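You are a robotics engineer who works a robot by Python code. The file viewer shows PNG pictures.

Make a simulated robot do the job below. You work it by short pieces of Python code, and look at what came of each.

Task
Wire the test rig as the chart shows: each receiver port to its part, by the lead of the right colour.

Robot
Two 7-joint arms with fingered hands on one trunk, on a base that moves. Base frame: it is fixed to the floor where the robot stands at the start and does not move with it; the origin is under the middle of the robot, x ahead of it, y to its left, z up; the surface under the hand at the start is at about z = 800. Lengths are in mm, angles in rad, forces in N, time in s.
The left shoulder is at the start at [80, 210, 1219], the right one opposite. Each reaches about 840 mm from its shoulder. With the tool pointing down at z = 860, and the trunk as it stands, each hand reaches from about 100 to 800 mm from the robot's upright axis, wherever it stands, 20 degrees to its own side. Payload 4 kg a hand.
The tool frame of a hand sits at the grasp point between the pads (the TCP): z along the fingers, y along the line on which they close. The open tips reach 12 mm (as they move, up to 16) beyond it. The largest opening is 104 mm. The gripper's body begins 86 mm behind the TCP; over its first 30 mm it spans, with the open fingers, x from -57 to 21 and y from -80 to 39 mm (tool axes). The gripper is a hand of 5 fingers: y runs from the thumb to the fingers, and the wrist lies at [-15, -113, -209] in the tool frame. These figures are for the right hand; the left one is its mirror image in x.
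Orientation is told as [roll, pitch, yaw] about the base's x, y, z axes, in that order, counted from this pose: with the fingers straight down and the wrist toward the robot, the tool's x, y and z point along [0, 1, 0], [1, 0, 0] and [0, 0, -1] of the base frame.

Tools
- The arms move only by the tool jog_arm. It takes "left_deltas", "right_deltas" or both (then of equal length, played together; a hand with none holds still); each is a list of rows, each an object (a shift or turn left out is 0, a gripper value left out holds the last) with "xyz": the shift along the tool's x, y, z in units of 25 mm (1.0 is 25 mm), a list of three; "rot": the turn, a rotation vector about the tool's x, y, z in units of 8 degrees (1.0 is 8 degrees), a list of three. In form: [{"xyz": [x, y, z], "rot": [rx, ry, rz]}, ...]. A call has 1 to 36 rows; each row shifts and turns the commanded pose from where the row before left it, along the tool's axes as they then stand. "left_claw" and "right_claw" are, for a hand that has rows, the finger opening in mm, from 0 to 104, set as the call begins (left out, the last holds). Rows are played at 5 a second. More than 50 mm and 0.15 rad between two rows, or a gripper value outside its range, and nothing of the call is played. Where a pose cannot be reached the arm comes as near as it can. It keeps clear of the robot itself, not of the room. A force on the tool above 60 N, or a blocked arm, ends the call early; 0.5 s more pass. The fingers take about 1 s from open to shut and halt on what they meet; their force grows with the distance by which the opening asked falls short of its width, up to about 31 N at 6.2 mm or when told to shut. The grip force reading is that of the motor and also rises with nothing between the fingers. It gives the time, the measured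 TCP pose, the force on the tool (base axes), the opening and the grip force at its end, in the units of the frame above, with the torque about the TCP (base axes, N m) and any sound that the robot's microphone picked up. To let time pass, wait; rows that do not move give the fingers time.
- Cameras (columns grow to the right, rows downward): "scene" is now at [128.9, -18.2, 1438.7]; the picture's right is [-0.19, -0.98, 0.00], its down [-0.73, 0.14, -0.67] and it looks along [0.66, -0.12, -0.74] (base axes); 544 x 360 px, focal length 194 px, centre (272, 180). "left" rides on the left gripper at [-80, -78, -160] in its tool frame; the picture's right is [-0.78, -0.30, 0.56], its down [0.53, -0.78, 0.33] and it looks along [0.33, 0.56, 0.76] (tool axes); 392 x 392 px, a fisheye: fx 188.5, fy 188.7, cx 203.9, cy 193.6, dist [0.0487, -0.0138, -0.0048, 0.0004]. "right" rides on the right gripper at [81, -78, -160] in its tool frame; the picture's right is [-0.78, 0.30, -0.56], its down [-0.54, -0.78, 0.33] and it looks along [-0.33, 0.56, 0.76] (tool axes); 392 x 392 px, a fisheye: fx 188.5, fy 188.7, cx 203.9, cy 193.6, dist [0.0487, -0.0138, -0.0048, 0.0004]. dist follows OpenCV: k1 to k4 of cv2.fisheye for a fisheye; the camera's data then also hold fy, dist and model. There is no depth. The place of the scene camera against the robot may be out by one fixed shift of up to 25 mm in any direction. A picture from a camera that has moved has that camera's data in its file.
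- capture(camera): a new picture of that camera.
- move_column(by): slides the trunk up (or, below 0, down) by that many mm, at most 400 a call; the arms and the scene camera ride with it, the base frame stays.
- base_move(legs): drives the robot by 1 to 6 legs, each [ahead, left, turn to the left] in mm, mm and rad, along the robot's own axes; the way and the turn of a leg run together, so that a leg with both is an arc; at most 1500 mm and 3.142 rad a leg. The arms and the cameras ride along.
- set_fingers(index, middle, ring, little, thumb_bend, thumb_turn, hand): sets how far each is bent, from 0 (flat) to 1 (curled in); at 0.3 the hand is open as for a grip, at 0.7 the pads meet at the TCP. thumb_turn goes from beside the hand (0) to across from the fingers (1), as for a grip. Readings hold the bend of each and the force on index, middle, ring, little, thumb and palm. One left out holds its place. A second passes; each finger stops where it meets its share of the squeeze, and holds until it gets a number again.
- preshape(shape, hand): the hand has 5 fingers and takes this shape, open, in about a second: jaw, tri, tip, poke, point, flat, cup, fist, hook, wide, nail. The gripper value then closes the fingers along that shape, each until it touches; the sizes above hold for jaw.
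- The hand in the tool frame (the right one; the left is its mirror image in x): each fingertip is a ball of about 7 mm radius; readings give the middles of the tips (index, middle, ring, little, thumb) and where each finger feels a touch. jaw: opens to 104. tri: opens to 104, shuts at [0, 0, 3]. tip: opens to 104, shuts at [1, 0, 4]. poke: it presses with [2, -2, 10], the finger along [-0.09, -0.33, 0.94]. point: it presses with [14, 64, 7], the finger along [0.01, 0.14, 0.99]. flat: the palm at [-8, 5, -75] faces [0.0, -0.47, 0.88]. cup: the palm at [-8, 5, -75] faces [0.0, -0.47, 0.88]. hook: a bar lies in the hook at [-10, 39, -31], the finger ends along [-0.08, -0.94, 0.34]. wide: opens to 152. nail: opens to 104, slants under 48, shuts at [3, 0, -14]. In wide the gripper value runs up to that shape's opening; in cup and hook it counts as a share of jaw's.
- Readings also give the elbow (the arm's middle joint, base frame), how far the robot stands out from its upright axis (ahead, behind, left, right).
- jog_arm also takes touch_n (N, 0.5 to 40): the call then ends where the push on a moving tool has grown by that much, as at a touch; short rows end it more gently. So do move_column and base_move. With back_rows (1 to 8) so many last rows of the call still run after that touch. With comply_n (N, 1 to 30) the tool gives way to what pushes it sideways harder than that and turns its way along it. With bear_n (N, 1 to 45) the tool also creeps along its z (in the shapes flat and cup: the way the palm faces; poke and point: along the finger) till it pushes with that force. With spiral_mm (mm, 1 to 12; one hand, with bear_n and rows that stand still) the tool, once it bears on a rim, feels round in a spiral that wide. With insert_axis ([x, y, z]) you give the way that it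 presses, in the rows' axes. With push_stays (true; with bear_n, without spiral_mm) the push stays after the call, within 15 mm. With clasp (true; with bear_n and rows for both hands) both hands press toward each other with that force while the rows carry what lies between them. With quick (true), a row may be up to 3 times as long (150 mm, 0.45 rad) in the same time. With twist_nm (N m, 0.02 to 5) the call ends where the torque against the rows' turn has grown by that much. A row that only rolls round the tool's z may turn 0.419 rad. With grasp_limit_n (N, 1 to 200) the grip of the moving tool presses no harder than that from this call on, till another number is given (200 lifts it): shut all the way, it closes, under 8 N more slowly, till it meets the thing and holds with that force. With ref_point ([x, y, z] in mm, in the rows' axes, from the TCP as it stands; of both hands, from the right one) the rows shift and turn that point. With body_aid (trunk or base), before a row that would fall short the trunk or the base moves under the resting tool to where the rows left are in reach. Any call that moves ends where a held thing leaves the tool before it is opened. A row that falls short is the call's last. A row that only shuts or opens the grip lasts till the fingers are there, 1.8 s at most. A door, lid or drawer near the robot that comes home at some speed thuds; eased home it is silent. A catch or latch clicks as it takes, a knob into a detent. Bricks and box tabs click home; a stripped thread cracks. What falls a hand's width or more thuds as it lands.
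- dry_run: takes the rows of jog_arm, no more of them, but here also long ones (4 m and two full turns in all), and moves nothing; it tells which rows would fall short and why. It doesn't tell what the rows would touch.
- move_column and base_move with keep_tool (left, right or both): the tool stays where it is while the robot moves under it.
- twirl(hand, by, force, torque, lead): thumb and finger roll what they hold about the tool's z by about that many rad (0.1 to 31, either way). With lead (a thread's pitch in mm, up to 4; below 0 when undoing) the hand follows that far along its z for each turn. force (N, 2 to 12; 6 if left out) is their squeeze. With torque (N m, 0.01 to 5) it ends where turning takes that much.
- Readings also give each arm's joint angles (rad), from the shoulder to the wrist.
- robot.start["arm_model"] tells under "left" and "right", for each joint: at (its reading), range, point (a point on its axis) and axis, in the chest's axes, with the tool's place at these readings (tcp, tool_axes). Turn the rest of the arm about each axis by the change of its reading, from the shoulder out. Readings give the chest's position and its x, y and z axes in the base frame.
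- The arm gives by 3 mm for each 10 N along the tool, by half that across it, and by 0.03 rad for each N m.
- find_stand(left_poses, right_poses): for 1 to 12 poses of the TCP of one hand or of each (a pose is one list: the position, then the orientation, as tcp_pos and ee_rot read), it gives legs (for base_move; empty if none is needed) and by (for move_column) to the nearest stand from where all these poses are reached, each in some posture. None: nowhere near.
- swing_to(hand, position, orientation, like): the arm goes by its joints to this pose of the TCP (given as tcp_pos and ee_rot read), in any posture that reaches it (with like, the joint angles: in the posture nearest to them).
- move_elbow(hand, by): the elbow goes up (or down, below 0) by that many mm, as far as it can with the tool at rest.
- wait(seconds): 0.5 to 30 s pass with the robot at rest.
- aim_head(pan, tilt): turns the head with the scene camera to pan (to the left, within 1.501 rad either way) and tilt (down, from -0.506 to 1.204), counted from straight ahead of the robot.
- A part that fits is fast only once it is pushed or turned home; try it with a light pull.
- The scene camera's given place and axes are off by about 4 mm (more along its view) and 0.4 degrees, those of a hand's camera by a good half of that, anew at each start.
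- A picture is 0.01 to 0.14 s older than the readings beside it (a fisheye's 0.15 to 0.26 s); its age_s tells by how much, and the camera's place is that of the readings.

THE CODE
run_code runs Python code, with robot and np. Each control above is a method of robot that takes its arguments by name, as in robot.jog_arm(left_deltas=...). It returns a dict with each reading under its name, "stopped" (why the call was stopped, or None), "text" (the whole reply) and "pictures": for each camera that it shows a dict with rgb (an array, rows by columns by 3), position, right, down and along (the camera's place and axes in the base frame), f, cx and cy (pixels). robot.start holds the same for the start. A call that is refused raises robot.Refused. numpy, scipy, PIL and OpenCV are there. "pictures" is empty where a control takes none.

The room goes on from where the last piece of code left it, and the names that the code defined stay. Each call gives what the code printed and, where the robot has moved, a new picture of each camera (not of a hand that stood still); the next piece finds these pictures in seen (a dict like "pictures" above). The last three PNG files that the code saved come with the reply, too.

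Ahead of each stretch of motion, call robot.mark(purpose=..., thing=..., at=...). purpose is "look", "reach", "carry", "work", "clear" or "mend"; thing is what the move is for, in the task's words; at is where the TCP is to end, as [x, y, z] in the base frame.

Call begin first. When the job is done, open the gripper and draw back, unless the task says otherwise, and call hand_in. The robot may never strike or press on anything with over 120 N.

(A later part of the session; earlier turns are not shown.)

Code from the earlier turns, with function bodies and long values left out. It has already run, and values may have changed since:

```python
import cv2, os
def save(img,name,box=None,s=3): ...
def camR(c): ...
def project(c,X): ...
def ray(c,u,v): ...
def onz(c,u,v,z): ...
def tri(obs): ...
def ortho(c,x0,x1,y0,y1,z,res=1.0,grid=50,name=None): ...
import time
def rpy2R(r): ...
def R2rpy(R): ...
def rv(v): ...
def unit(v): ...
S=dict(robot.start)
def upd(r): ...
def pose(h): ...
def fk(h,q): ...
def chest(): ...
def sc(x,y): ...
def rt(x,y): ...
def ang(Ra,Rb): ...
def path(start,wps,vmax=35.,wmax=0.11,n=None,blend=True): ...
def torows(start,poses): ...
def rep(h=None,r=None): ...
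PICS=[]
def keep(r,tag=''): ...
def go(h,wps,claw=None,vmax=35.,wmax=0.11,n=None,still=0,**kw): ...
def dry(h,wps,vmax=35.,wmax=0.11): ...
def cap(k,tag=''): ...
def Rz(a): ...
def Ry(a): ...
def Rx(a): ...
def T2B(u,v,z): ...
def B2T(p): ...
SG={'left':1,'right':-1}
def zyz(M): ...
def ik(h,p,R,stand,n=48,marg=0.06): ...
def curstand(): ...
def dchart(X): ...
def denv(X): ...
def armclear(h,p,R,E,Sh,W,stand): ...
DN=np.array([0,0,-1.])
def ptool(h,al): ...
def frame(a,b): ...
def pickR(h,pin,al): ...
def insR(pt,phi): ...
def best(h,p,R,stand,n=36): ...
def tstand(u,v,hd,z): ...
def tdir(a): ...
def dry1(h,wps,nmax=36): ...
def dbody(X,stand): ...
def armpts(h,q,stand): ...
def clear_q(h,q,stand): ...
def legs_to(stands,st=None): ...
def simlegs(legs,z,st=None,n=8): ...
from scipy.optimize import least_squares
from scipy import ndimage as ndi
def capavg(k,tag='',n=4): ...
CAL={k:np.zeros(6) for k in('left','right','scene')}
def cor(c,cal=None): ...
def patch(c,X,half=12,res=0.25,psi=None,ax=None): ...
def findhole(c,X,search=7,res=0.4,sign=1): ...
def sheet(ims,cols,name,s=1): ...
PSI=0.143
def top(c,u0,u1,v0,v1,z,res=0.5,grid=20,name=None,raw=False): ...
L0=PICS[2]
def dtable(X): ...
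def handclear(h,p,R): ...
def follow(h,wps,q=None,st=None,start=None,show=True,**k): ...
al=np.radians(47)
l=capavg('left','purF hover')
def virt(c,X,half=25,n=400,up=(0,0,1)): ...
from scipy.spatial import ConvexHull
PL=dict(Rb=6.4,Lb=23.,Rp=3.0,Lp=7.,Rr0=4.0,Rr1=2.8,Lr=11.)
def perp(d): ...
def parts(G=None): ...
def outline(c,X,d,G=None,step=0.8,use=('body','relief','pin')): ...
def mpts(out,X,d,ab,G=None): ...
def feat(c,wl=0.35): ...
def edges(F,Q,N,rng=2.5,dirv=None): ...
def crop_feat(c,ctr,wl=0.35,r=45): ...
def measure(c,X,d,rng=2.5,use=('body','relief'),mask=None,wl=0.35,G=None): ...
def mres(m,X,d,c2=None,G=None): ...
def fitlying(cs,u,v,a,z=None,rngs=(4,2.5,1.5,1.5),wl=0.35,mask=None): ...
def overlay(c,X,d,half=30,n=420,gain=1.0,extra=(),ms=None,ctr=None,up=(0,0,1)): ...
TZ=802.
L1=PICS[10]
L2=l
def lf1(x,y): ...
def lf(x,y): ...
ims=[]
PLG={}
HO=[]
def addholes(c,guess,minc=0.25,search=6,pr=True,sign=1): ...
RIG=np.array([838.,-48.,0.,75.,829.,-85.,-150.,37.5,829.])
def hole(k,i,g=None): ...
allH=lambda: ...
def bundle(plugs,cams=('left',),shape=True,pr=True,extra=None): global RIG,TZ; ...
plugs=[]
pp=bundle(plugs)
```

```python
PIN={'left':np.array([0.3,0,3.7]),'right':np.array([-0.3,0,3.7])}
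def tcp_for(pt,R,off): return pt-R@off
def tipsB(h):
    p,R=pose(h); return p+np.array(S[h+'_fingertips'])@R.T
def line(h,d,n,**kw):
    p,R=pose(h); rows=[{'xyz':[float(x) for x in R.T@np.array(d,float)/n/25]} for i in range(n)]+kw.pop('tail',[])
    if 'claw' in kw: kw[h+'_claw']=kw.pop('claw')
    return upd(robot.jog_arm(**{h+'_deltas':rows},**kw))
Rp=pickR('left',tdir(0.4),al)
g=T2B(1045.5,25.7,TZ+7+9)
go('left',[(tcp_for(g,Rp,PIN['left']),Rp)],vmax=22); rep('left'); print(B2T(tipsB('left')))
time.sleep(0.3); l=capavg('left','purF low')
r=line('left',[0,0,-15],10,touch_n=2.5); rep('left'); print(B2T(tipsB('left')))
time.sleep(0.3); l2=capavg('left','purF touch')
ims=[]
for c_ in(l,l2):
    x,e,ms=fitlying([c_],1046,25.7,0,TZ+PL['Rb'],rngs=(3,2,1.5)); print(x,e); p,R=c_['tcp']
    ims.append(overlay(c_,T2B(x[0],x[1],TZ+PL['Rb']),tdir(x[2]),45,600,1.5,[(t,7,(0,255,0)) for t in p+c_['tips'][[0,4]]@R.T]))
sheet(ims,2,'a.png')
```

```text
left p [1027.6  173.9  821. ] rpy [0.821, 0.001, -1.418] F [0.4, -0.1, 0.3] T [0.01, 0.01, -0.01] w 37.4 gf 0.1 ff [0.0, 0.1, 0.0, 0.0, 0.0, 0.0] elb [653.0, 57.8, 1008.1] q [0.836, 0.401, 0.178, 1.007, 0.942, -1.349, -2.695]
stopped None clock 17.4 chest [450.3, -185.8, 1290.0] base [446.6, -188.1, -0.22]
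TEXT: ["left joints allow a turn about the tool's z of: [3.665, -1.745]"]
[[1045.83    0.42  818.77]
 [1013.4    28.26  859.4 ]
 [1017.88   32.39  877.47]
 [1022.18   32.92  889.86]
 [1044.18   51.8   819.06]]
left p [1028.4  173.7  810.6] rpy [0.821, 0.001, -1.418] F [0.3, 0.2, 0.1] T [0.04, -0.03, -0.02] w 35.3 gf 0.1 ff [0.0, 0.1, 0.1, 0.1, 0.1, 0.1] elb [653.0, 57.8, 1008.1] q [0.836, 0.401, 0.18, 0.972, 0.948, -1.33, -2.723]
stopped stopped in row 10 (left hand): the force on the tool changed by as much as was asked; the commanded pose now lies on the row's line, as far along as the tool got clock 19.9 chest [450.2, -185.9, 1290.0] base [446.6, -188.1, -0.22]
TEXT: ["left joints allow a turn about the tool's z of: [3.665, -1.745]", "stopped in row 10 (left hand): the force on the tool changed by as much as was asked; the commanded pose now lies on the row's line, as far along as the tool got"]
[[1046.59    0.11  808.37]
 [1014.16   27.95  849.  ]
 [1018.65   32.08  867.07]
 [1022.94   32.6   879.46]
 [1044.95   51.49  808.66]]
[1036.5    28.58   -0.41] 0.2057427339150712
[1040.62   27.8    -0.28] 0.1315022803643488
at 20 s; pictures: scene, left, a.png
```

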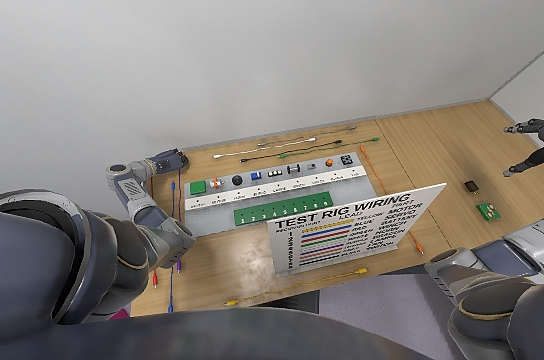

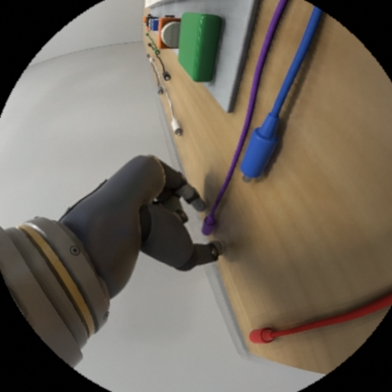

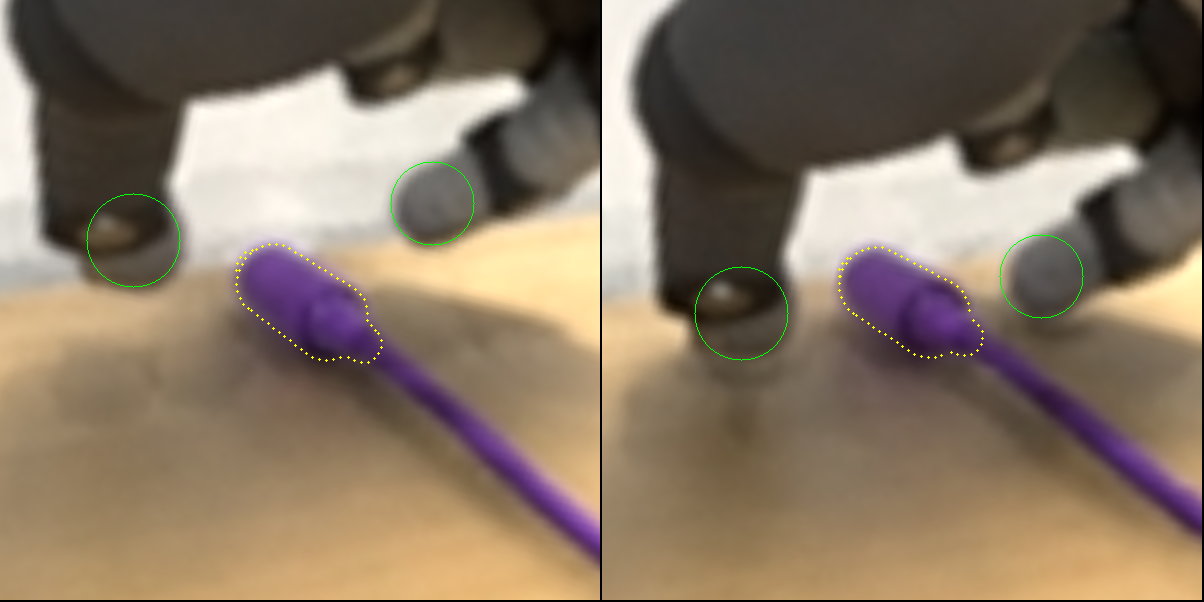

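```python
r=robot.capture(camera='left'); print(r['text'][:300]); print(r['pictures']['left']['position'],l2['position'],l['position'])
for c_ in(l,l2,L2):
    p,R=c_['tcp']; print(R.T@(c_['position']-p))
L3,L4=l,l2
TZ=800.5
ims=[]
for k,(nm,q) in enumerate(zip(PLG,pp)):
    for c_ in(L3,L4):
        X0=T2B(q[0],q[1],TZ+PL['Rb']); 
        x,e,mm=fitlying([c_],*q,TZ+PL['Rb'],rngs=(4,2.5,1.5,1.2)); print(nm,x,e); plugs[k][1].extend(mm)
        ims.append(overlay(c_,T2B(x[0],x[1],TZ+PL['Rb']),tdir(x[2]),30,300,1.3))
sheet([ims[i] for i in(0,2,4,6,1,3,5,7)],4,'a.png')
pp=bundle([(q,ms) for q,(_,ms) in zip(pp,plugs)])
```

```text
taken
[845.1 225.3 860.9] [845.1 225.3 860.9] [844.8 226.4 870.5]
[ -81.51  -79.76 -160.05]
[ -81.36  -78.95 -161.06]
[ -81.44  -78.59 -160.41]
pur [1045.21   24.79    0.57] 0.17221815391038336
pur [1051.17   23.27    1.33] 0.14174089872595408
blu [925.32  47.78  -0.35] 0.25656001242192683
blu [928.42  46.77  -0.17] 0.35958858158836493
red [1015.31  138.45    5.04] 0.20374058189620703
red [1020.71  139.75    4.68] 0.2866771929961265
whi [1028.77 -129.57  102.35] 0.3603694501300145
whi [1033.38 -130.81  107.67] 0.35236737598325923
left [ 2.41  3.46 -0.67] [-0.87  2.71  1.41]
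sd [1.87 1.43 2.19 2.04 1.42 1.79]
rig [ 833.76  -48.69   -0.     76.18  823.3   -86.45 -152.54   38.13  822.96] yaw mrad -1.8 sd [1.57 1.62 0.   0.26 2.46 0.54 0.73 0.24 2.51]
tz 799.84 +-2.39 {'Rb': np.float64(5.86), 'Lb': np.float64(24.32), 'Rr0': np.float64(3.8), 'Rr1': np.float64(2.36), 'Lr': np.float64(9.72)}
plugs  [[1046.98   25.74    0.23]
 [ 925.66   49.43   -0.42]
 [1017.28  140.75    5.09]
 [1029.54 -130.65   95.08]] stand err [[-2.45  0.68  1.02]
 [ 0.    0.    0.  ]]
hole rms px 0.055087591238850445 plug rms [0.12, 0.3, 0.23, 0.19, 0.15, 0.11, 0.22, 0.2, 0.18, 0.18, 0.2, 0.17, 0.18, 0.21, 0.22, 0.39, 0.32, 0.48, 0.51, 0.72]
pic err rms [0.52 0.54 0.32 0.92 0.34 0.61]
at 20 s; pictures: a.png
```

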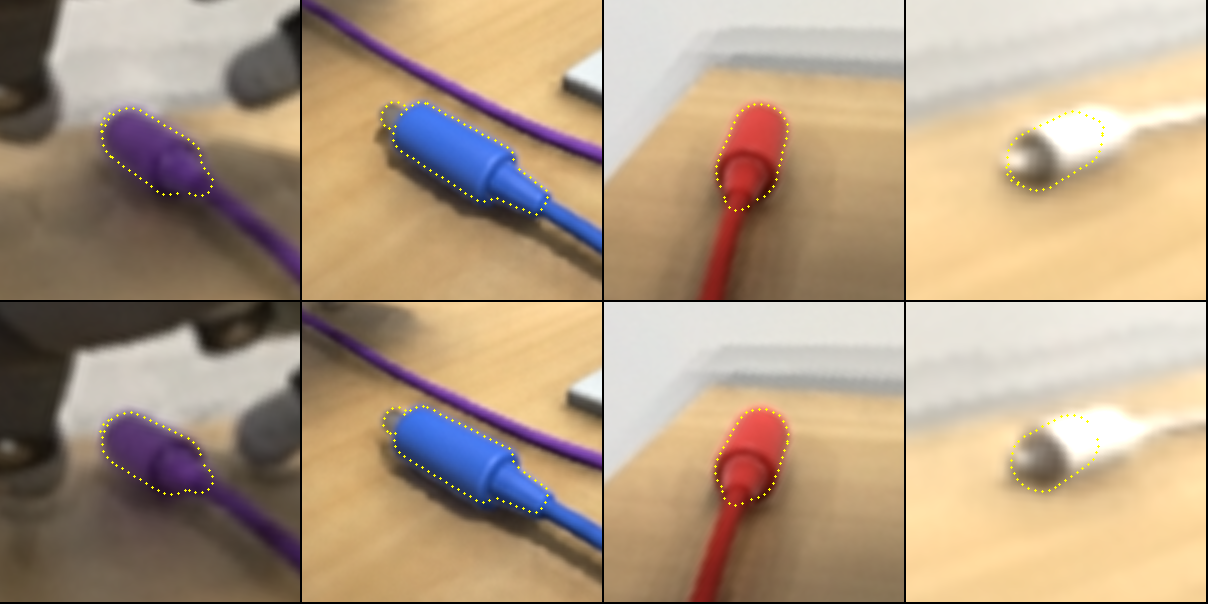

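```python
r=line('left',[0,0,-0.7],1,claw=0,tail=[{'xyz':[0,0,0]}]*4); print(r['text']); 
time.sleep(0.3); g1=capavg('left','purF shut')
robot.mark(purpose='carry',thing='the purple lead to receiver port 6',at=list(hole('P',6)+[0,0,15]))
r=line('left',T2B(-8,0,25),4,tail=[{'xyz':[0,0,0]}]); rep('left'); print(S['left_fingertips'])
time.sleep(0.3); g2=capavg('left','purF lifted')
ims=[]
for c_ in(g1,g2):
    p,R=c_['tcp']; X=p+R@np.array([1.7,0,4.5]); d=R@ptool('left',al)
    ims.append(overlay(c_,X,d,35,600,1.8,[(t,7,(0,255,0)) for t in p+c_['tips'][[0,4]]@R.T]))
sheet(ims,2,'a.png')
```

```text
clock: 21.6
left_tcp_pos: [1028.5, 174.0, 810.7]
left_ee_rot: [0.822, 0.006, -1.419]
left_ft_force: [-0.1, -0.6, 1.4]
left_mean force: [0.12, -0.74, 2.04]
left_torque: [0.0, 0.01, -0.01]
left_grip_width: 8.7
left_finger_force: 30.9
left_shape: tip
left_bend: [0.68, 0.94, 0.96, 0.97, 0.66, 1.0]
left_finger forces: [15.4, 0.0, 0.0, 0.1, 14.4, 0.0]
left_fingertips: [[-1.3, 8.8, 3.5], [9.4, -3.1, -49.4], [25.1, -7.5, -56.8], [36.1, -7.4, -63.2], [0.7, -11.2, 1.4]]
left_touch: [[-0.5, 6.2, 4.9], -, -, -, [-0.6, -7.3, 3.3]]
left_joint angles: [0.838, 0.403, 0.18, 0.969, 0.949, -1.33, -2.726]
left_elbow: [654.7, 59.4, 1010.2]
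right_tcp_pos: [817.2, -826.5, 1072.5]
right_ee_rot: [0.001, -0.352, -0.271]
right_ft_force: [0.9, 0.3, 0.3]
right_mean force: [0.11, 0.02, -0.08]
right_torque: [0.03, 0.0, 0.01]
right_grip_width: 104.0
right_finger_force: 0.1
right_shape: jaw
right_bend: [0.3, 0.3, 0.3, 0.3, 0.3, 0.97]
right_finger forces: [0.0, 0.0, 0.0, 0.0, 0.0, 0.0]
right_fingertips: [[5.8, 57.8, 3.2], [-11.0, 59.0, 3.8], [-28.1, 58.7, 0.1], [-42.9, 56.8, -19.0], [-0.2, -59.2, 2.2]]
right_joint angles: [1.007, 0.695, -0.07, 1.468, 0.764, -1.421, -0.7]
right_elbow: [538.9, -575.4, 1049.5]
left joints allow a turn about the tool's z of: [3.665, -1.745]
trunk travel left (down, up): [-665.0, 175.0]
robot x, y, heading: [446.6, -188.1, -0.22]
stands out: [567.0, 270.0, 580.0, 606.0]
chest position: [449.9, -186.2, 1290.0]
chest axes: [[0.976, -0.2177, -0.0019], [0.2177, 0.976, 0.0005], [0.0017, -0.0009, 1.0]]
head pan, tilt: [0.15, 1.101]
left p [1025.2  172.4  820.9] rpy [0.818, 0.005, -1.418] F [-0.9, 0.8, -0.9] T [0.01, 0.02, -0.01] w 0.1 gf 24.1 ff [0.0, 0.1, 0.0, 0.1, 0.0, 0.0] elb [650.7, 54.3, 1003.3] q [0.836, 0.387, 0.18, 1.023, 0.944, -1.353, -2.693]
stopped stopped in row 4 (left hand): the held thing left the tool; the commanded pose is now the measured one clock 22.7 chest [450.3, -185.8, 1290.0] base [446.5, -188.1, -0.22]
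TEXT: ["left joints allow a turn about the tool's z of: [3.665, -1.745]", 'stopped in row 4 (left hand): the held thing left the tool; the commanded pose is now the measured one']
[[-3.4, -1.4, 1.8], [9.1, -4.0, -48.0], [25.4, -7.3, -54.2], [36.5, -8.0, -61.2], [7.5, 1.3, 0.3]]
at 23 s; pictures: scene, left, a.png
```

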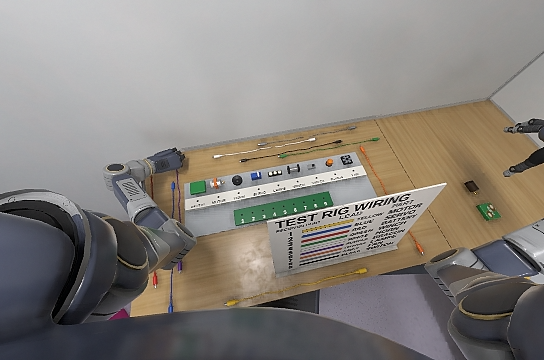

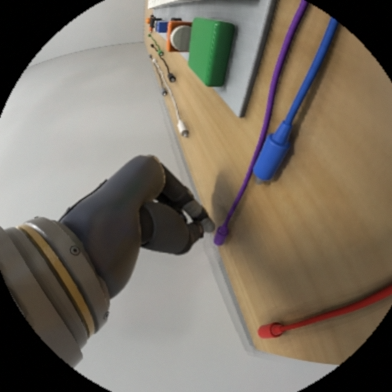

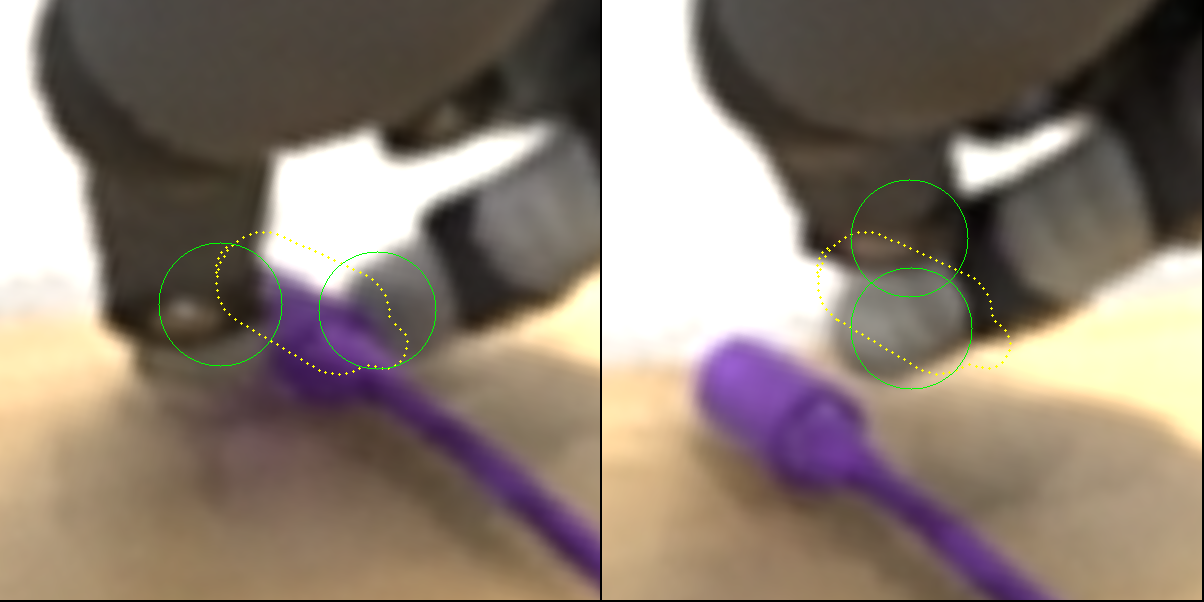

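```python
TZ=800.; PL.update(Rb=5.75,Lb=24.,Rr0=3.7,Rr1=2.35,Lr=10.)
x,e,ms=fitlying([g2],1046,25.7,0,TZ+PL['Rb'],rngs=(5,3,2,1.5)); print(x,e)
xb,e,_=fitlying([g2],*pp[1],TZ+PL['Rb'],rngs=(5,3,2,1.5)); xr,e,_=fitlying([g2],*pp[2],TZ+PL['Rb'],rngs=(5,3,2,1.5)); print(xb,pp[1],xr,pp[2])
sheet([overlay(g2,T2B(x[0],x[1],TZ+PL['Rb']),tdir(x[2]),30,400,1.5),overlay(g2,T2B(*xb[:2],TZ+PL['Rb']),tdir(xb[2]),30,400,1.2)],2,'a.png')
```

```text
[1035.88   24.95   -7.7 ] 0.5536748945142485
[929.21  47.93  -0.12] [925.66  49.43  -0.42] [1022.59  141.29    4.85] [1017.28  140.75    5.09]
at 23 s; pictures: a.png
```

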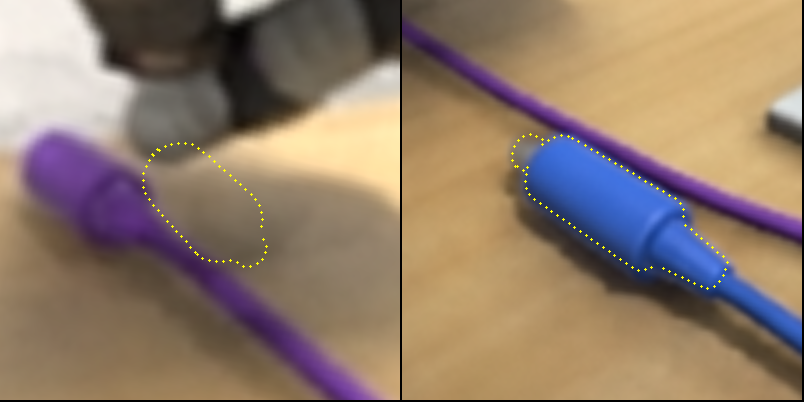

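```python
def member(c,col):
    f=(c['flt'] if 'flt' in c else c['rgb']).astype(np.float32); R_,G_,B_=f[...,0],f[...,1],f[...,2]; s_=R_+G_+B_+15
    sg=lambda x:1/(1+np.exp(-np.clip(x,-30,30)))
    if col=='purple': m=sg(((B_-G_)/s_-0.04)/0.025)*sg(((R_-G_)/s_)/0.02)
    if col=='blue': m=sg(((B_-R_)/s_-0.08)/0.04)*sg(((G_-R_)/s_)/0.02)
    if col=='red': m=sg(((R_-G_)/s_-0.27)/0.04)*sg((0.07-(G_-B_)/s_)/0.02)
    if col=='green': m=sg(((G_-R_)/s_-0.06)/0.03)*sg(((G_-B_)/s_-0.03)/0.02)
    if col=='yellow': m=sg(((G_-B_)/s_-0.23)/0.025)
    if col=='orange': m=sg(((R_-G_)/s_-0.17)/0.03)*sg(((G_-B_)/s_-0.08)/0.02)
    if col=='white': m=sg((0.10-(R_-B_)/s_)/0.02)*sg((s_/3-125)/15)
    if col=='grey': m=sg((0.06-(R_-B_)/s_)/0.02)*sg((s_/3-45)/8)
    if col=='black': m=sg((55-s_/3)/8)
    return m.astype(np.float32)
def search(c,col,u,v,a,du=25,da=20,st=1.5,sa=5):
    M=member(c,col); c2=cor(c); bestv=(-9,)
    U,V=np.meshgrid(np.arange(-du,du+.1,st),np.arange(-du,du+.1,st),indexing='ij'); C=np.stack([u+U.ravel(),v+V.ravel(),np.full(U.size,TZ+PL['Rb'])],1)@Rz(PSI).T
    view=unit(T2B(u,v,TZ)-c2['position'])
    for aa in np.arange(a-da,a+da+.1,sa):
        d=tdir(aa); n_=unit(np.cross(view,d)); b_=np.cross(n_,view); b_*=np.sign(b_@d)
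        ins=[s_*d+t*n_ for s_ in(-10,-5,0,5,10) for t in(-3.8,0,3.8)]+[-16*d,-20*d]
        ex=np.sqrt(max(0,1-(b_@d)**2))*5.75
        ous=[s_*d+t*n_ for s_ in(-10,-5,0,5,10) for t in(-8.5,8.5)]+[12*d+(ex+3)*b_+t*n_ for t in(-4,0,4)]+[-20*d-ex*b_+t*n_ for t in(-5.5,5.5)]
        sm=lambda o:(lambda uv:ndi.map_coordinates(M,[uv[...,1],uv[...,0]],order=1).mean(1))(project(c2,C[:,None]+np.array(o)))
        sc_=sm(ins)-sm(ous); i=np.argmax(sc_)
        if sc_[i]>bestv[0]: bestv=(sc_[i],u+U.ravel()[i],v+V.ravel()[i],aa)
    return np.array(bestv[1:]),bestv[0]
def locate(c,col,u,v,a,du=25,da=20,**k):
    x0,sc_=search(c,col,u,v,a,du,da); x,e,ms=fitlying([c],*x0,TZ+PL['Rb'],rngs=(1.8,1.3,1.2),**k)
    print(col,'search',x0,'%.2f'%sc_,'fit',x,'%.2f'%e); return x,ms
def showlying(c,x,half=35,n=420,gain=1.3):
    p,R=c['tcp'] if 'tcp' in c else (None,None)
    return overlay(c,T2B(x[0],x[1],TZ+PL['Rb']),tdir(x[2]),half,n,gain,[(t,7,(0,255,0)) for t in p+c['tips'][[0,4]]@R.T] if p is not None else [])
x,ms=locate(g2,'purple',1046,35,0,du=25)
sheet([showlying(g2,x)],1,'a.png')
print(B2T(tipsB('left')))
```

```text
purple search [1048.    38.5    5. ] 0.95 fit [1049.72   38.21    3.27] 0.19
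[[1038.28   25.94  817.2 ]
 [1010.46   28.06  860.38]
 [1017.05   31.34  876.53]
 [1019.52   32.    889.42]
 [1044.66   23.26  826.16]]
at 23 s; pictures: a.png
```

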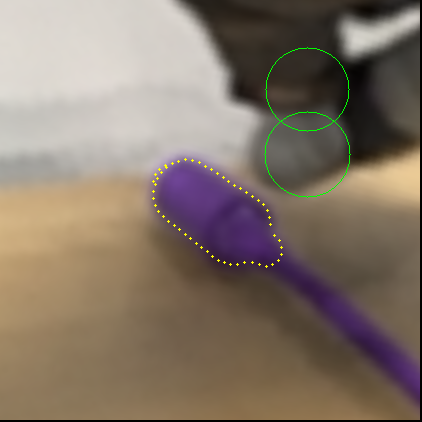

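```python
robot.mark(purpose='mend',thing='the far plug of the purple lead',at=list(T2B(1044,39,810)))
def pickR2(h,a,al,roll):
    """roll>0 lowers the thumb"""
    R=pickR(h,tdir(a),al); return rv(tdir(a)*(-SG[h])*roll)@R
Rp=pickR2('left',3.3,al,np.radians(3)); print((Rp@[0,-1,0])[2])
PIN['left']=np.array([-0.3,0,3.5]); PIN['right']=np.array([0.3,0,3.5])
go('left',[(tcp_for(T2B(1045,39,823),Rp,PIN['left']),Rp)],claw=24,vmax=10,still=1); print(B2T(tipsB('left'))[[0,4]],S['left_fingertips'])
time.sleep(0.3); c1=capavg('left','purF2'); x,_=locate(c1,'purple',1046,39,3,du=12); xb,_=locate(c1,'blue',*pp[1],du=8)
sheet([showlying(c1,x)],1,'a.png')
```

```text
-0.052335956242943835
[[1046.55   21.24  824.  ]
 [1043.77   59.92  822.46]] [[0.4, 19.0, 3.6], [9.2, -2.2, -46.4], [24.4, -6.9, -56.6], [36.2, -7.5, -61.7], [0.3, -19.8, 2.9]]
purple search [1046.    37.5    3. ] 0.96 fit [1049.81   36.62    3.02] 0.16
blue search [931.16  45.93  -5.42] 0.99 fit [928.68  46.34   0.05] 0.42
at 24 s; pictures: scene, left, a.png
```

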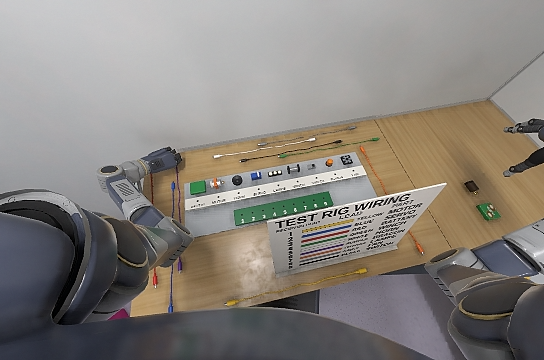

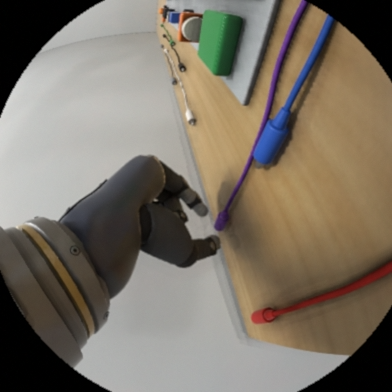

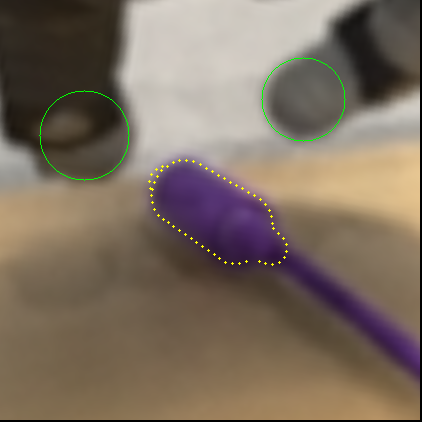

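```python
def fing(h): print('tips',S[h+'_fingertips'][0],S[h+'_fingertips'][4],'touch',S.get(h+'_touch'),'ff',S[h+'_finger forces'],'w',S[h+'_grip_width'],'gf',S[h+'_finger_force'],'meanF',S.get(h+'_mean force'),'world',B2T(tipsB(h))[[0,4]].ravel())
def upd(r):
    for k in list(S):
        if k.endswith(('_touch','_mean force')): S.pop(k)
    for k,v in r.items():
        if k!='pictures': S[k]=v
    return r
def downax(h): return [float(k) for k in pose(h)[1].T@DN]
ST=lambda n:[{'xyz':[0,0,0]}]*n
line('left',T2B(1.5,-2.2,-13),3)
r=upd(robot.jog_arm(left_deltas=ST(7),bear_n=3,insert_axis=downax('left'))); rep('left'); fing('left')
r=upd(robot.jog_arm(left_deltas=ST(6),left_claw=0,grasp_limit_n=8,bear_n=3,insert_axis=downax('left'))); rep('left'); fing('left')
time.sleep(0.3); g1=capavg('left','purF shut2')
def showhand(c,h,X=None,d=None,half=35,n=500,gain=1.8):
    p,R=c['tcp']; X=p+R@(PIN[h] if X is None else X); d=R@(ptool(h,al) if d is None else d)
    return overlay(c,X,d,half,n,gain,[(t,7,(0,255,0)) for t in p+c['tips'][[0,4]]@R.T],ctr=p+R@PIN[h])
sheet([showhand(g1,'left')],1,'a.png')
```

```text
left p [1026.8  185.6  811.6] rpy [0.827, -0.047, -1.37] F [1.1, 0.8, 4.0] T [0.11, 0.0, 0.01] w 22.4 gf 0.1 ff [0.0, 0.0, 0.0, 0.0, 4.1, 0.1] elb [659.5, 60.8, 1012.8] q [0.859, 0.421, 0.208, 0.925, 0.979, -1.333, -2.728]
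stopped None clock 26.8 chest [449.7, -186.1, 1290.0] base [446.6, -188.1, -0.22]
TEXT: ["left joints allow a turn about the tool's z of: [3.84, -1.92]"]
tips [0.4, 19.0, 3.6] [1.6, -20.1, 3.2] touch [None, None, None, None, [-2.2, -22.9, 11.8]] ff [0.0, 0.0, 0.0, 0.0, 4.1, 0.1] w 22.4 gf 0.1 meanF [-0.13, 0.16, 2.54] world [1046.79   18.49  810.35 1045.05   57.57  809.67]
left p [1027.1  185.4  811.1] rpy [0.822, -0.052, -1.372] F [2.0, -0.8, 3.2] T [-0.05, 0.0, -0.01] w 6.8 gf 7.6 ff [9.1, 0.0, 0.1, 0.0, 6.8, 0.0] elb [659.7, 63.9, 1007.4] q [0.86, 0.424, 0.208, 0.918, 0.981, -1.335, -2.728]
stopped None clock 28.7 chest [449.9, -186.2, 1290.0] base [446.6, -188.1, -0.22]
TEXT: ["left joints allow a turn about the tool's z of: [3.84, -1.92]"]
tips [-1.5, 9.9, 3.1] [1.2, -12.1, 3.8] touch [[-2.0, 7.2, 6.0], None, None, None, [0.4, -7.0, 4.1]] ff [9.1, 0.0, 0.1, 0.0, 6.8, 0.0] w 6.8 gf 7.6 meanF [0.29, -0.09, 2.56] world [1044.85   27.16  808.41 1045.96   49.31  808.77]
at 29 s; pictures: scene, left, a.png
```

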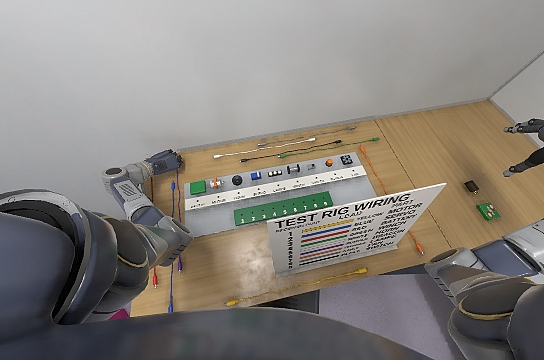

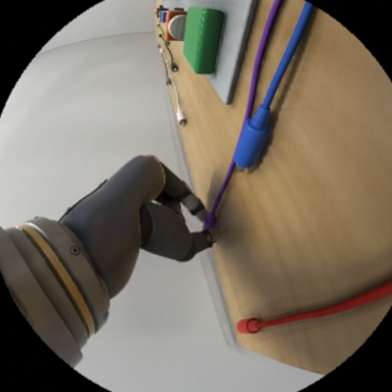

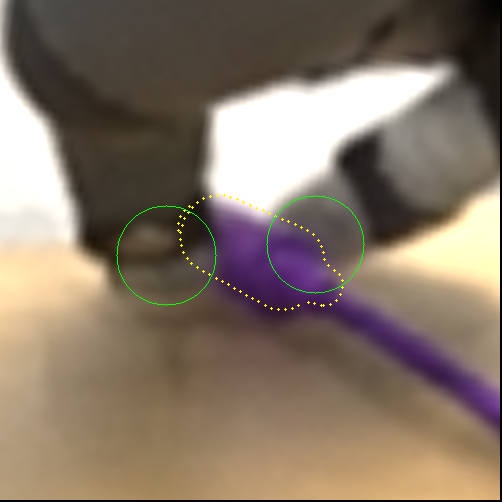

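```python
robot.mark(purpose='carry',thing='the purple lead to receiver port 6',at=list(hole('P',6)+[0,0,15]))
r=line('left',T2B(-6,0,24),4,tail=ST(2)); rep('left'); fing('left')
time.sleep(0.3); g2=capavg('left','purF lifted2')
sheet([showhand(g2,'left')],1,'a.png')
```

```text
left p [1021.1  185.2  834.6] rpy [0.821, -0.053, -1.372] F [-0.2, 0.2, 0.5] T [-0.03, -0.01, -0.01] w 7.4 gf 3.1 ff [3.5, 0.1, 0.1, 0.0, 3.7, 0.1] elb [650.6, 57.4, 1006.8] q [0.859, 0.394, 0.206, 1.038, 0.97, -1.386, -2.649]
stopped None clock 30.2 chest [450.2, -185.8, 1290.0] base [446.5, -188.1, -0.22]
TEXT: ["left joints allow a turn about the tool's z of: [3.665, -1.745]"]
tips [-1.5, 10.7, 4.4] [1.0, -12.7, 2.9] touch [[-1.7, 5.1, 3.8], None, None, None, [-0.8, -7.4, 4.1]] ff [3.5, 0.1, 0.1, 0.0, 3.7, 0.1] w 7.4 gf 3.1 meanF [-0.18, -0.24, -0.27] world [1039.87   27.03  831.08 1039.17   50.54  832.68]
at 30 s; pictures: scene, left, a.png
```

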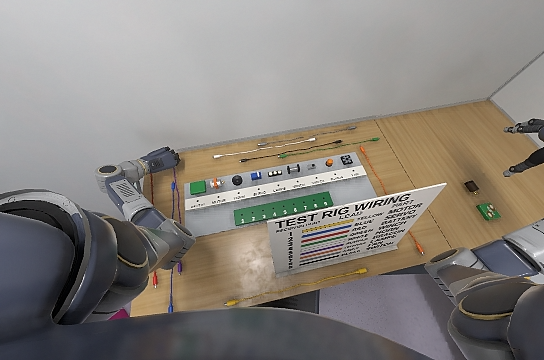

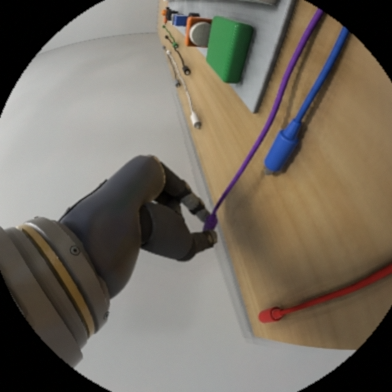

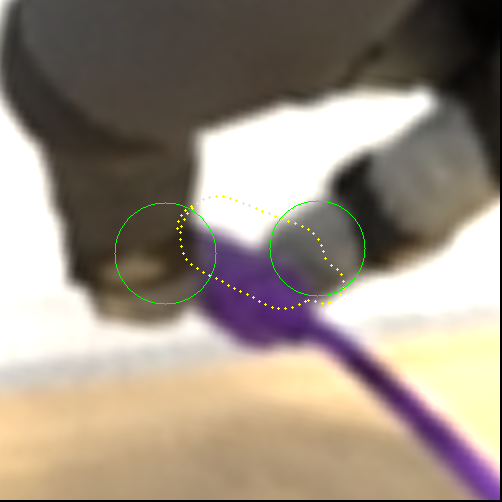

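```python
def handeye(h):
    A=[];B=[]
    for c_ in PICS:
        if c_['cam']==h:
            p,R=c_['tcp']; A.append(R.T@(c_['position']-p)); B.append(camR(c_)@R)
    M=np.mean(B,0); U,_,V=np.linalg.svd(M); return np.mean(A,0),U@V,np.std(A,0)
HE={h:handeye(h) for h in SG}; print(HE)
def intool(c):
    h=c['cam']; o=dict(c); o['position']=HE[h][0]; o['right'],o['down'],o['along']=HE[h][1]; o['tcp']=(np.zeros(3),np.eye(3)); return o
UPT={h:np.array([0,0,-1.]) for h in SG}
def pdir(h,a,b): return unit(ptool(h,np.radians(a))+np.array([0,np.tan(np.radians(b)),0]))
def showheld(c,X,d,half=24,n=500,gain=1.8,touch=None):
    h=c['cam']; ct=intool(c)
    return overlay(ct,X,d,half,n,gain,[(t,6,(0,255,0)) for t in c['tips'][[0,4]]]+[(np.array(t),0.4,(255,0,0)) for t in (touch or []) if t is not None],ctr=PIN[h],up=(0,0,-1))
sheet([showheld(g1,np.array([-2.,-1,5.5]),ptool('left',al),touch=S['left_touch']),showheld(g2,np.array([-2.,-1,5.5]),ptool('left',al),touch=S['left_touch']),showheld(c1,np.array([-2.,-1,5.5]),ptool('left',al),half=36),virt(intool(g2),PIN['left'],24,500,(0,0,-1))[0]*2.5],2,'a.png')
```

```text
{'left': (array([ -81.04,  -79.44, -160.09]), array([[-0.78, -0.3 ,  0.56],
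       [ 0.54, -0.78,  0.33],
       [ 0.33,  0.56,  0.76]]), array([0.53, 0.97, 1.28])), 'right': (array([  79.92,  -79.09, -159.68]), array([[-0.78,  0.3 , -0.56],
       [-0.53, -0.78,  0.33],
       [-0.33,  0.56,  0.76]]), array([0.42, 0.53, 1.26]))}
at 30 s; pictures: a.png
```

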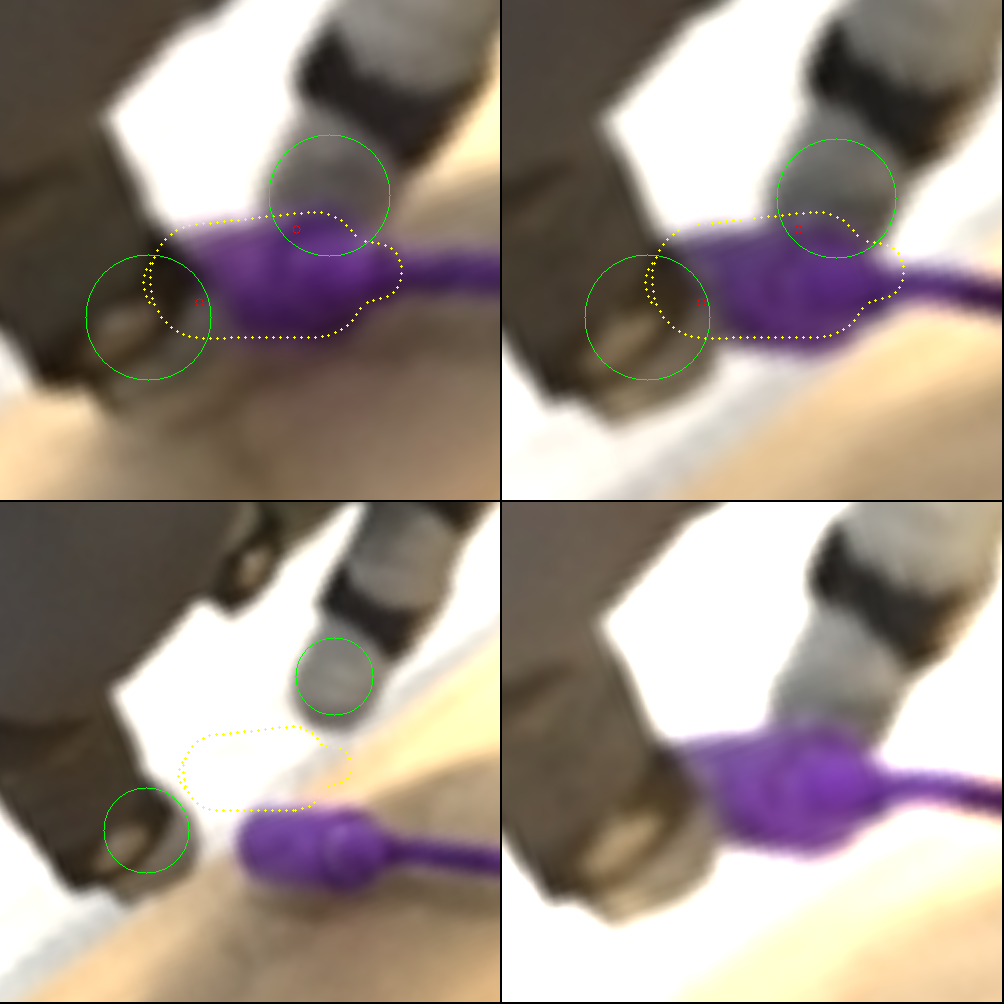

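```python
def camat(h,p,R):
    o={k:v for k,v in [c_ for c_ in PICS if c_['cam']==h][-1].items() if k in('f','fy','cx','cy','dist','model','cam')}
    o['position']=p+R@HE[h][0]; o['right'],o['down'],o['along']=HE[h][1]@R.T; return o
def spheres(h,p,R):
    m=-SG[h]
    pts=np.array([[-15*m,-113,-209,56],[-15*m,-70,-153,42],[-15*m,-35,-108,42],[-15*m,5,-65,38],[81*m,-82,-166,32],[40*m,-90,-175,22],[0,20,0,9],[0,-20,0,10],[0,42,-30,11],[0,-45,-30,13],[0,-55,-70,20],[-12*m,15,-33,11],[-28*m,15,-40,11],[-42*m,15,-50,12],[-12*m,33,-42,11],[-44*m,30,-58,12]],float)
    return p+pts[:,:3]@R.T,pts[:,3]
def gap(A,B): return (np.linalg.norm(A[0][:,None]-B[0][None],axis=2)-A[1][:,None]-B[1][None]).min()
def inview(h,uv):
    u=uv[0] if h=='right' else 392-uv[0]+4
    return np.hypot(uv[0]-204,uv[1]-194)<172 and 25<uv[0]<367 and 25<uv[1]<367 and (u<165 or uv[1]<135)
rng=np.random.default_rng(0)
def observers(h,target,other,st=None,N=3000,az=(-130,-40),el=(22,40),dist=(170,270),zmin=885):
    st=st or curstand(); res=[]; O=spheres(*other)
    for k in range(N):
        a=np.radians(rng.uniform(*az)); e=np.radians(rng.uniform(*el)); d=rng.uniform(*dist)
        w=np.array([np.cos(a+PSI)*np.cos(e),np.sin(a+PSI)*np.cos(e),np.sin(e)]); C=target+d*w
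        uv=np.array([rng.uniform(30,362),rng.uniform(30,362)])
        if not inview(h,uv): continue
        t=ray(camat(h,np.zeros(3),np.eye(3)),*uv)
        R=rv(w*rng.uniform(-np.pi,np.pi))@frame(-w,np.array([0,0,1.]))@frame(t,np.array([0,-1,0.1])).T
        p=C-R@HE[h][0]; sp=spheres(h,p,R)
        if (sp[0][:,2]-sp[1]).min()<zmin: continue
        g=gap(sp,O)
        if g<45: continue
        cl,q,E=best(h,p,R,st,24)
        if cl<30: continue
        res.append(dict(p=p,R=R,q=q,E=E,cl=cl,gap=g,az=np.degrees(a),el=np.degrees(e),d=d,uv=uv,low=(sp[0][:,2]-sp[1]).min()))
    return res
RIG[4]=RIG[8]=823.
Ri=insR(ptool('left',al),np.radians(-40)); pi_=hole('P',6)+[0,0,22]
res=observers('right',hole('P',6),('left',pi_,Ri),N=12000)
res.sort(key=lambda r:r['d']+2*r['el']-min(r['cl'],70)-0.5*min(r['gap'],80))
for r_ in res[:14]: print('az %.0f el %.0f d %.0f cl %.0f gap %.0f low %.0f'%tuple(r_[k] for k in('az','el','d','cl','gap','low')),r_['uv'].round(),'tcp',B2T(r_['p']).round(),'rpy',R2rpy(r_['R']),'E',B2T(r_['E']).round(),'q',r_['q'])
print(len(res))
```

```text
az -45 el 29 d 197 cl 86 gap 100 low 887 [ 42. 236.] tcp [ 675. -498.  911.] rpy [-1.27  0.42 -1.95] E [ 703. -407. 1236.] q [-0.55  1.34  2.4   0.8  -2.53 -1.82  0.98]
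az -49 el 35 d 182 cl 62 gap 83 low 896 [ 88. 138.] tcp [ 669. -422.  933.] rpy [-1.54  0.7  -2.45] E [ 702. -403. 1238.] q [-0.56  1.35  2.37  0.99 -2.1  -1.92  0.8 ]
az -51 el 34 d 171 cl 57 gap 54 low 888 [ 77. 213.] tcp [ 663. -412.  904.] rpy [-1.17  0.33 -2.32] E [ 663. -636. 1239.] q [ 0.17  1.36 -2.32  1.05  2.49 -1.65  2.12]
az -47 el 36 d 193 cl 68 gap 93 low 891 [ 57. 197.] tcp [ 665. -464.  916.] rpy [-1.25  0.55 -2.07] E [ 661. -643. 1250.] q [ 0.19  1.39 -2.34  1.01  2.36 -1.73  1.7 ]
az -45 el 33 d 200 cl 62 gap 92 low 902 [ 84. 131.] tcp [ 685. -435.  954.] rpy [-1.61  0.64 -2.46] E [ 660. -640. 1235.] q [ 0.18  1.34 -2.36  0.84  2.67 -1.88  1.55]
az -43 el 36 d 189 cl 56 gap 95 low 904 [ 95. 108.] tcp [ 673. -437.  951.] rpy [-1.73  0.8  -2.45] E [ 658. -641. 1231.] q [ 0.19  1.32 -2.37  0.86  2.65 -1.86  1.35]
az -53 el 38 d 175 cl 44 gap 85 low 898 [66. 93.] tcp [ 647. -441.  958.] rpy [-1.8   0.76 -2.54] E [ 648. -656. 1235.] q [ 0.26  1.34 -2.42  0.96  2.69 -1.84  1.35]
az -78 el 33 d 201 cl 78 gap 56 low 897 [126.  53.] tcp [ 911. -414.  909.] rpy [-0.94 -0.09  2.12] E [ 704. -406. 1244.] q [-0.55  1.37  2.33  1.12 -0.85 -1.63  2.71]
az -98 el 31 d 200 cl 60 gap 56 low 894 [ 67. 141.] tcp [ 859. -422.  929.] rpy [-0.88 -0.53  2.04] E [ 711. -464. 1239.] q [-0.36  1.35  2.49  1.12 -0.97 -1.89  2.88]
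az -79 el 25 d 223 cl 82 gap 60 low 888 [159.  52.] tcp [ 905. -435.  920.] rpy [-1.11 -0.02  2.21] E [ 714. -457. 1260.] q [-0.38  1.42  2.49  1.1  -1.05 -1.65  2.43]
az -72 el 32 d 185 cl 48 gap 55 low 891 [ 63. 176.] tcp [ 689. -380.  951.] rpy [-1.38  0.22 -2.88] E [ 641. -670. 1256.] q [ 0.31  1.41 -2.42  1.14 -0.16  1.55 -0.94]
az -56 el 34 d 199 cl 62 gap 62 low 886 [ 90. 213.] tcp [ 676. -426.  904.] rpy [-1.13  0.45 -2.38] E [ 652. -657. 1259.] q [ 0.25  1.42 -2.37  1.13  2.54 -1.52  2.04]
az -66 el 31 d 201 cl 60 gap 57 low 897 [ 71. 172.] tcp [ 705. -391.  958.] rpy [-1.37  0.19 -2.84] E [ 648. -661. 1253.] q [ 0.27  1.4  -2.4   1.03 -0.18  1.67 -0.91]
az -49 el 37 d 197 cl 65 gap 57 low 910 [ 79. 288.] tcp [ 670. -436.  923.] rpy [-0.92 -0.19 -2.26] E [ 696. -573. 1251.] q [-0.07  1.39 -2.43  0.88  2.54 -1.93  2.52]
200
at 30 s; pictures: none, as the robot has not moved
```

```python
def obs_grid(h,target,other,st=None,dist=(170,280),el=(20,42),zmin=885,mingap=40,N=6000,yaw=(0,2.0),az=(-135,-35)):
    st=st or curstand(); res=[]; O=spheres(*other); m=-SG[h]
    for k in range(N):
        rpy=np.array([rng.uniform(-.7,.7),rng.uniform(-1.0,.1),PSI+m*rng.uniform(*yaw)]); R=rpy2R(rpy)
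        a=np.radians(rng.uniform(*az))*m; e=np.radians(rng.uniform(*el)); d=rng.uniform(*dist)
        C=target+d*np.array([np.cos(a+PSI)*np.cos(e),np.sin(a+PSI)*np.cos(e),np.sin(e)]); p=C-R@HE[h][0]
        sp=spheres(h,p,R)
        if (sp[0][:,2]-sp[1]).min()<zmin: continue
        g=gap(sp,O)
        if g<mingap: continue
        uv=project(camat(h,p,R),target)
        if not inview(h,uv): continue
        q,E,Sh,W=ik(h,p,R,st,36,0.2)
        if not len(q): continue
        cl=np.minimum(armclear(h,p,R,E,Sh,W,st),handclear(h,p,R)); i=np.argmax(np.minimum(cl,60)-3*np.abs(q[:,[2,4,6]]).sum(1))
        if cl[i]<30: continue
        res.append(dict(p=p,R=R,q=q[i],E=E[i],cl=cl[i],gap=g,az=np.degrees(a),el=np.degrees(e),d=d,uv=uv,low=(sp[0][:,2]-sp[1]).min()))
    res.sort(key=lambda r:r['d']+2*r['el']-min(r['cl'],70)-0.5*min(r['gap'],80)+8*np.abs(r['q'][[4,6]]).sum())
    return res
def showobs(res,n=10):
    for r_ in res[:n]: print('az %.0f el %.0f d %.0f cl %.0f gap %.0f low %.0f'%tuple(r_[k] for k in('az','el','d','cl','gap','low')),r_['uv'].round(),'tcp',B2T(r_['p']).round(),'rpy',R2rpy(r_['R']),'E',B2T(r_['E']).round(),'q',r_['q'])
res=obs_grid('right',hole('P',6),('left',pi_,Ri),N=30000); showobs(res,14); print(len(res))
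```

```text
az -92 el 35 d 215 cl 66 gap 72 low 888 [ 76. 119.] tcp [ 886. -444.  907.] rpy [-0.64 -0.43  1.83] E [ 705. -431. 1224.] q [-0.46  1.31  2.28  1.09  2.36  1.76  0.03]
az -71 el 41 d 210 cl 64 gap 57 low 891 [84. 94.] tcp [ 906. -389.  906.] rpy [-0.67 -0.23  2.14] E [ 649. -658. 1245.] q [ 0.25  1.38 -2.3   0.94  0.17  0.92  0.28]
az -84 el 36 d 220 cl 65 gap 94 low 895 [ 44. 133.] tcp [ 905. -437.  916.] rpy [-0.54 -0.58  1.8 ] E [ 704. -454. 1210.] q [-0.38  1.26  2.25  0.88  2.39  1.79  0.26]
az -81 el 36 d 228 cl 83 gap 94 low 886 [80. 84.] tcp [ 918. -453.  902.] rpy [-0.62 -0.32  1.85] E [ 708. -438. 1232.] q [-0.43  1.33  2.26  0.97  2.28  1.63  0.08]
az -64 el 42 d 222 cl 61 gap 78 low 899 [ 48. 125.] tcp [ 912. -378.  918.] rpy [-0.54 -0.44  2.12] E [ 663. -630. 1222.] q [ 0.14  1.3  -2.26  0.66  0.18  1.22  0.5 ]
az -80 el 38 d 225 cl 62 gap 87 low 895 [ 42. 156.] tcp [ 902. -421.  917.] rpy [-0.43 -0.62  1.83] E [ 703. -462. 1206.] q [-0.35  1.25  2.25  0.75  2.31  1.8   0.39]
az -97 el 39 d 223 cl 70 gap 55 low 886 [ 87. 151.] tcp [ 862. -437.  904.] rpy [-0.51 -0.41  1.8 ] E [ 706. -419. 1237.] q [-0.5   1.35  2.29  1.17  2.26  1.76  0.08]
az -87 el 34 d 248 cl 82 gap 112 low 890 [75. 98.] tcp [ 907. -485.  908.] rpy [-0.57 -0.41  1.73] E [ 712. -473. 1244.] q [-0.32  1.37  2.35  0.99  2.2   1.65  0.11]
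az -96 el 41 d 224 cl 62 gap 80 low 886 [129.  66.] tcp [ 892. -483.  896.] rpy [-0.69  0.01  1.71] E [ 690. -363. 1245.] q [-0.69  1.38  2.19  1.39  2.47  1.47 -0.13]
az -87 el 36 d 236 cl 84 gap 64 low 893 [ 97. 121.] tcp [ 881. -440.  910.] rpy [-0.62 -0.32  2.  ] E [ 708. -431. 1239.] q [-0.46  1.36  2.26  1.04  2.17  1.74 -0.02]
az -86 el 31 d 255 cl 81 gap 75 low 888 [122. 104.] tcp [ 885. -466.  903.] rpy [-0.69 -0.26  2.05] E [ 708. -449. 1229.] q [-0.4   1.33  2.23  0.98  2.17  1.75 -0.11]
az -84 el 31 d 260 cl 84 gap 126 low 897 [86. 75.] tcp [ 920. -497.  915.] rpy [-0.68 -0.37  1.82] E [ 711. -485. 1239.] q [-0.28  1.35  2.33  0.92  2.21  1.67  0.03]
az -74 el 35 d 222 cl 32 gap 77 low 894 [ 46. 153.] tcp [ 900. -404.  916.] rpy [-0.49 -0.65  2.01] E [ 652. -633. 1196.] q [ 0.18  1.21 -2.33  0.53  0.38  1.41  0.51]
az -91 el 34 d 254 cl 70 gap 119 low 897 [ 51. 141.] tcp [ 894. -487.  919.] rpy [-0.42 -0.61  1.61] E [ 708. -489. 1226.] q [-0.26  1.31  2.33  0.93  2.28  1.78  0.31]
78
at 30 s; pictures: none, as the robot has not moved
```

```python
def sols(h,p,R,st=None,mincl=25,n=36,side=True):
    st=st or curstand(); q,E,Sh,W=ik(h,p,R,st,n,0.03)
    if not len(q): print('   none'); return
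    cl=np.minimum(armclear(h,p,R,E,Sh,W,st),handclear(h,p,R)+100)
    for i in np.lexsort((q[:,2],q[:,5]>0)):
        if cl[i]>mincl and (not side or -2.56<q[i,2]<0): print('   ',q[i],'cl %.0f'%cl[i],'E',B2T(E[i]).round())
OB=(T2B(900,-455,915),rpy2R([-0.6,-0.4,1.85]))
print('obs'); sols('right',*OB)
print('blaR'); sols('right',T2B(993,-660,810),pickR('right',tdir(-90),al))
print('S6'); sols('right',hole('S',6)+[0,0,18],insR(ptool('right',al),np.radians(20)))
print('P8'); sols('right',hole('P',8)+[0,0,18],insR(ptool('right',al),np.radians(50)))
```

```text
obs
    [ 0.41  1.41 -2.42  1.01 -2.68 -0.93 -2.89] cl 44 E [ 620. -692. 1257.]
    [ 0.41  1.41 -2.42  1.01  0.46  0.93  0.26] cl 44 E [ 620. -692. 1257.]
    [ 0.47  1.35 -2.28  1.01  0.25  0.91  0.36] cl 27 E [ 603. -703. 1237.]
blaR
    [-0.08  1.16 -2.48  0.52  0.7  -0.74  1.07] cl 37 E [ 681. -565. 1184.]
    [-0.04  1.13 -2.32  0.52  0.57 -0.77  1.02] cl 26 E [ 673. -576. 1173.]
    [-0.08  1.16 -2.48  0.52 -2.44  0.74 -2.07] cl 37 E [ 681. -565. 1184.]
    [-0.04  1.13 -2.32  0.52 -2.57  0.77 -2.12] cl 26 E [ 673. -576. 1173.]
S6
P8
at 30 s; pictures: none, as the robot has not moved
```

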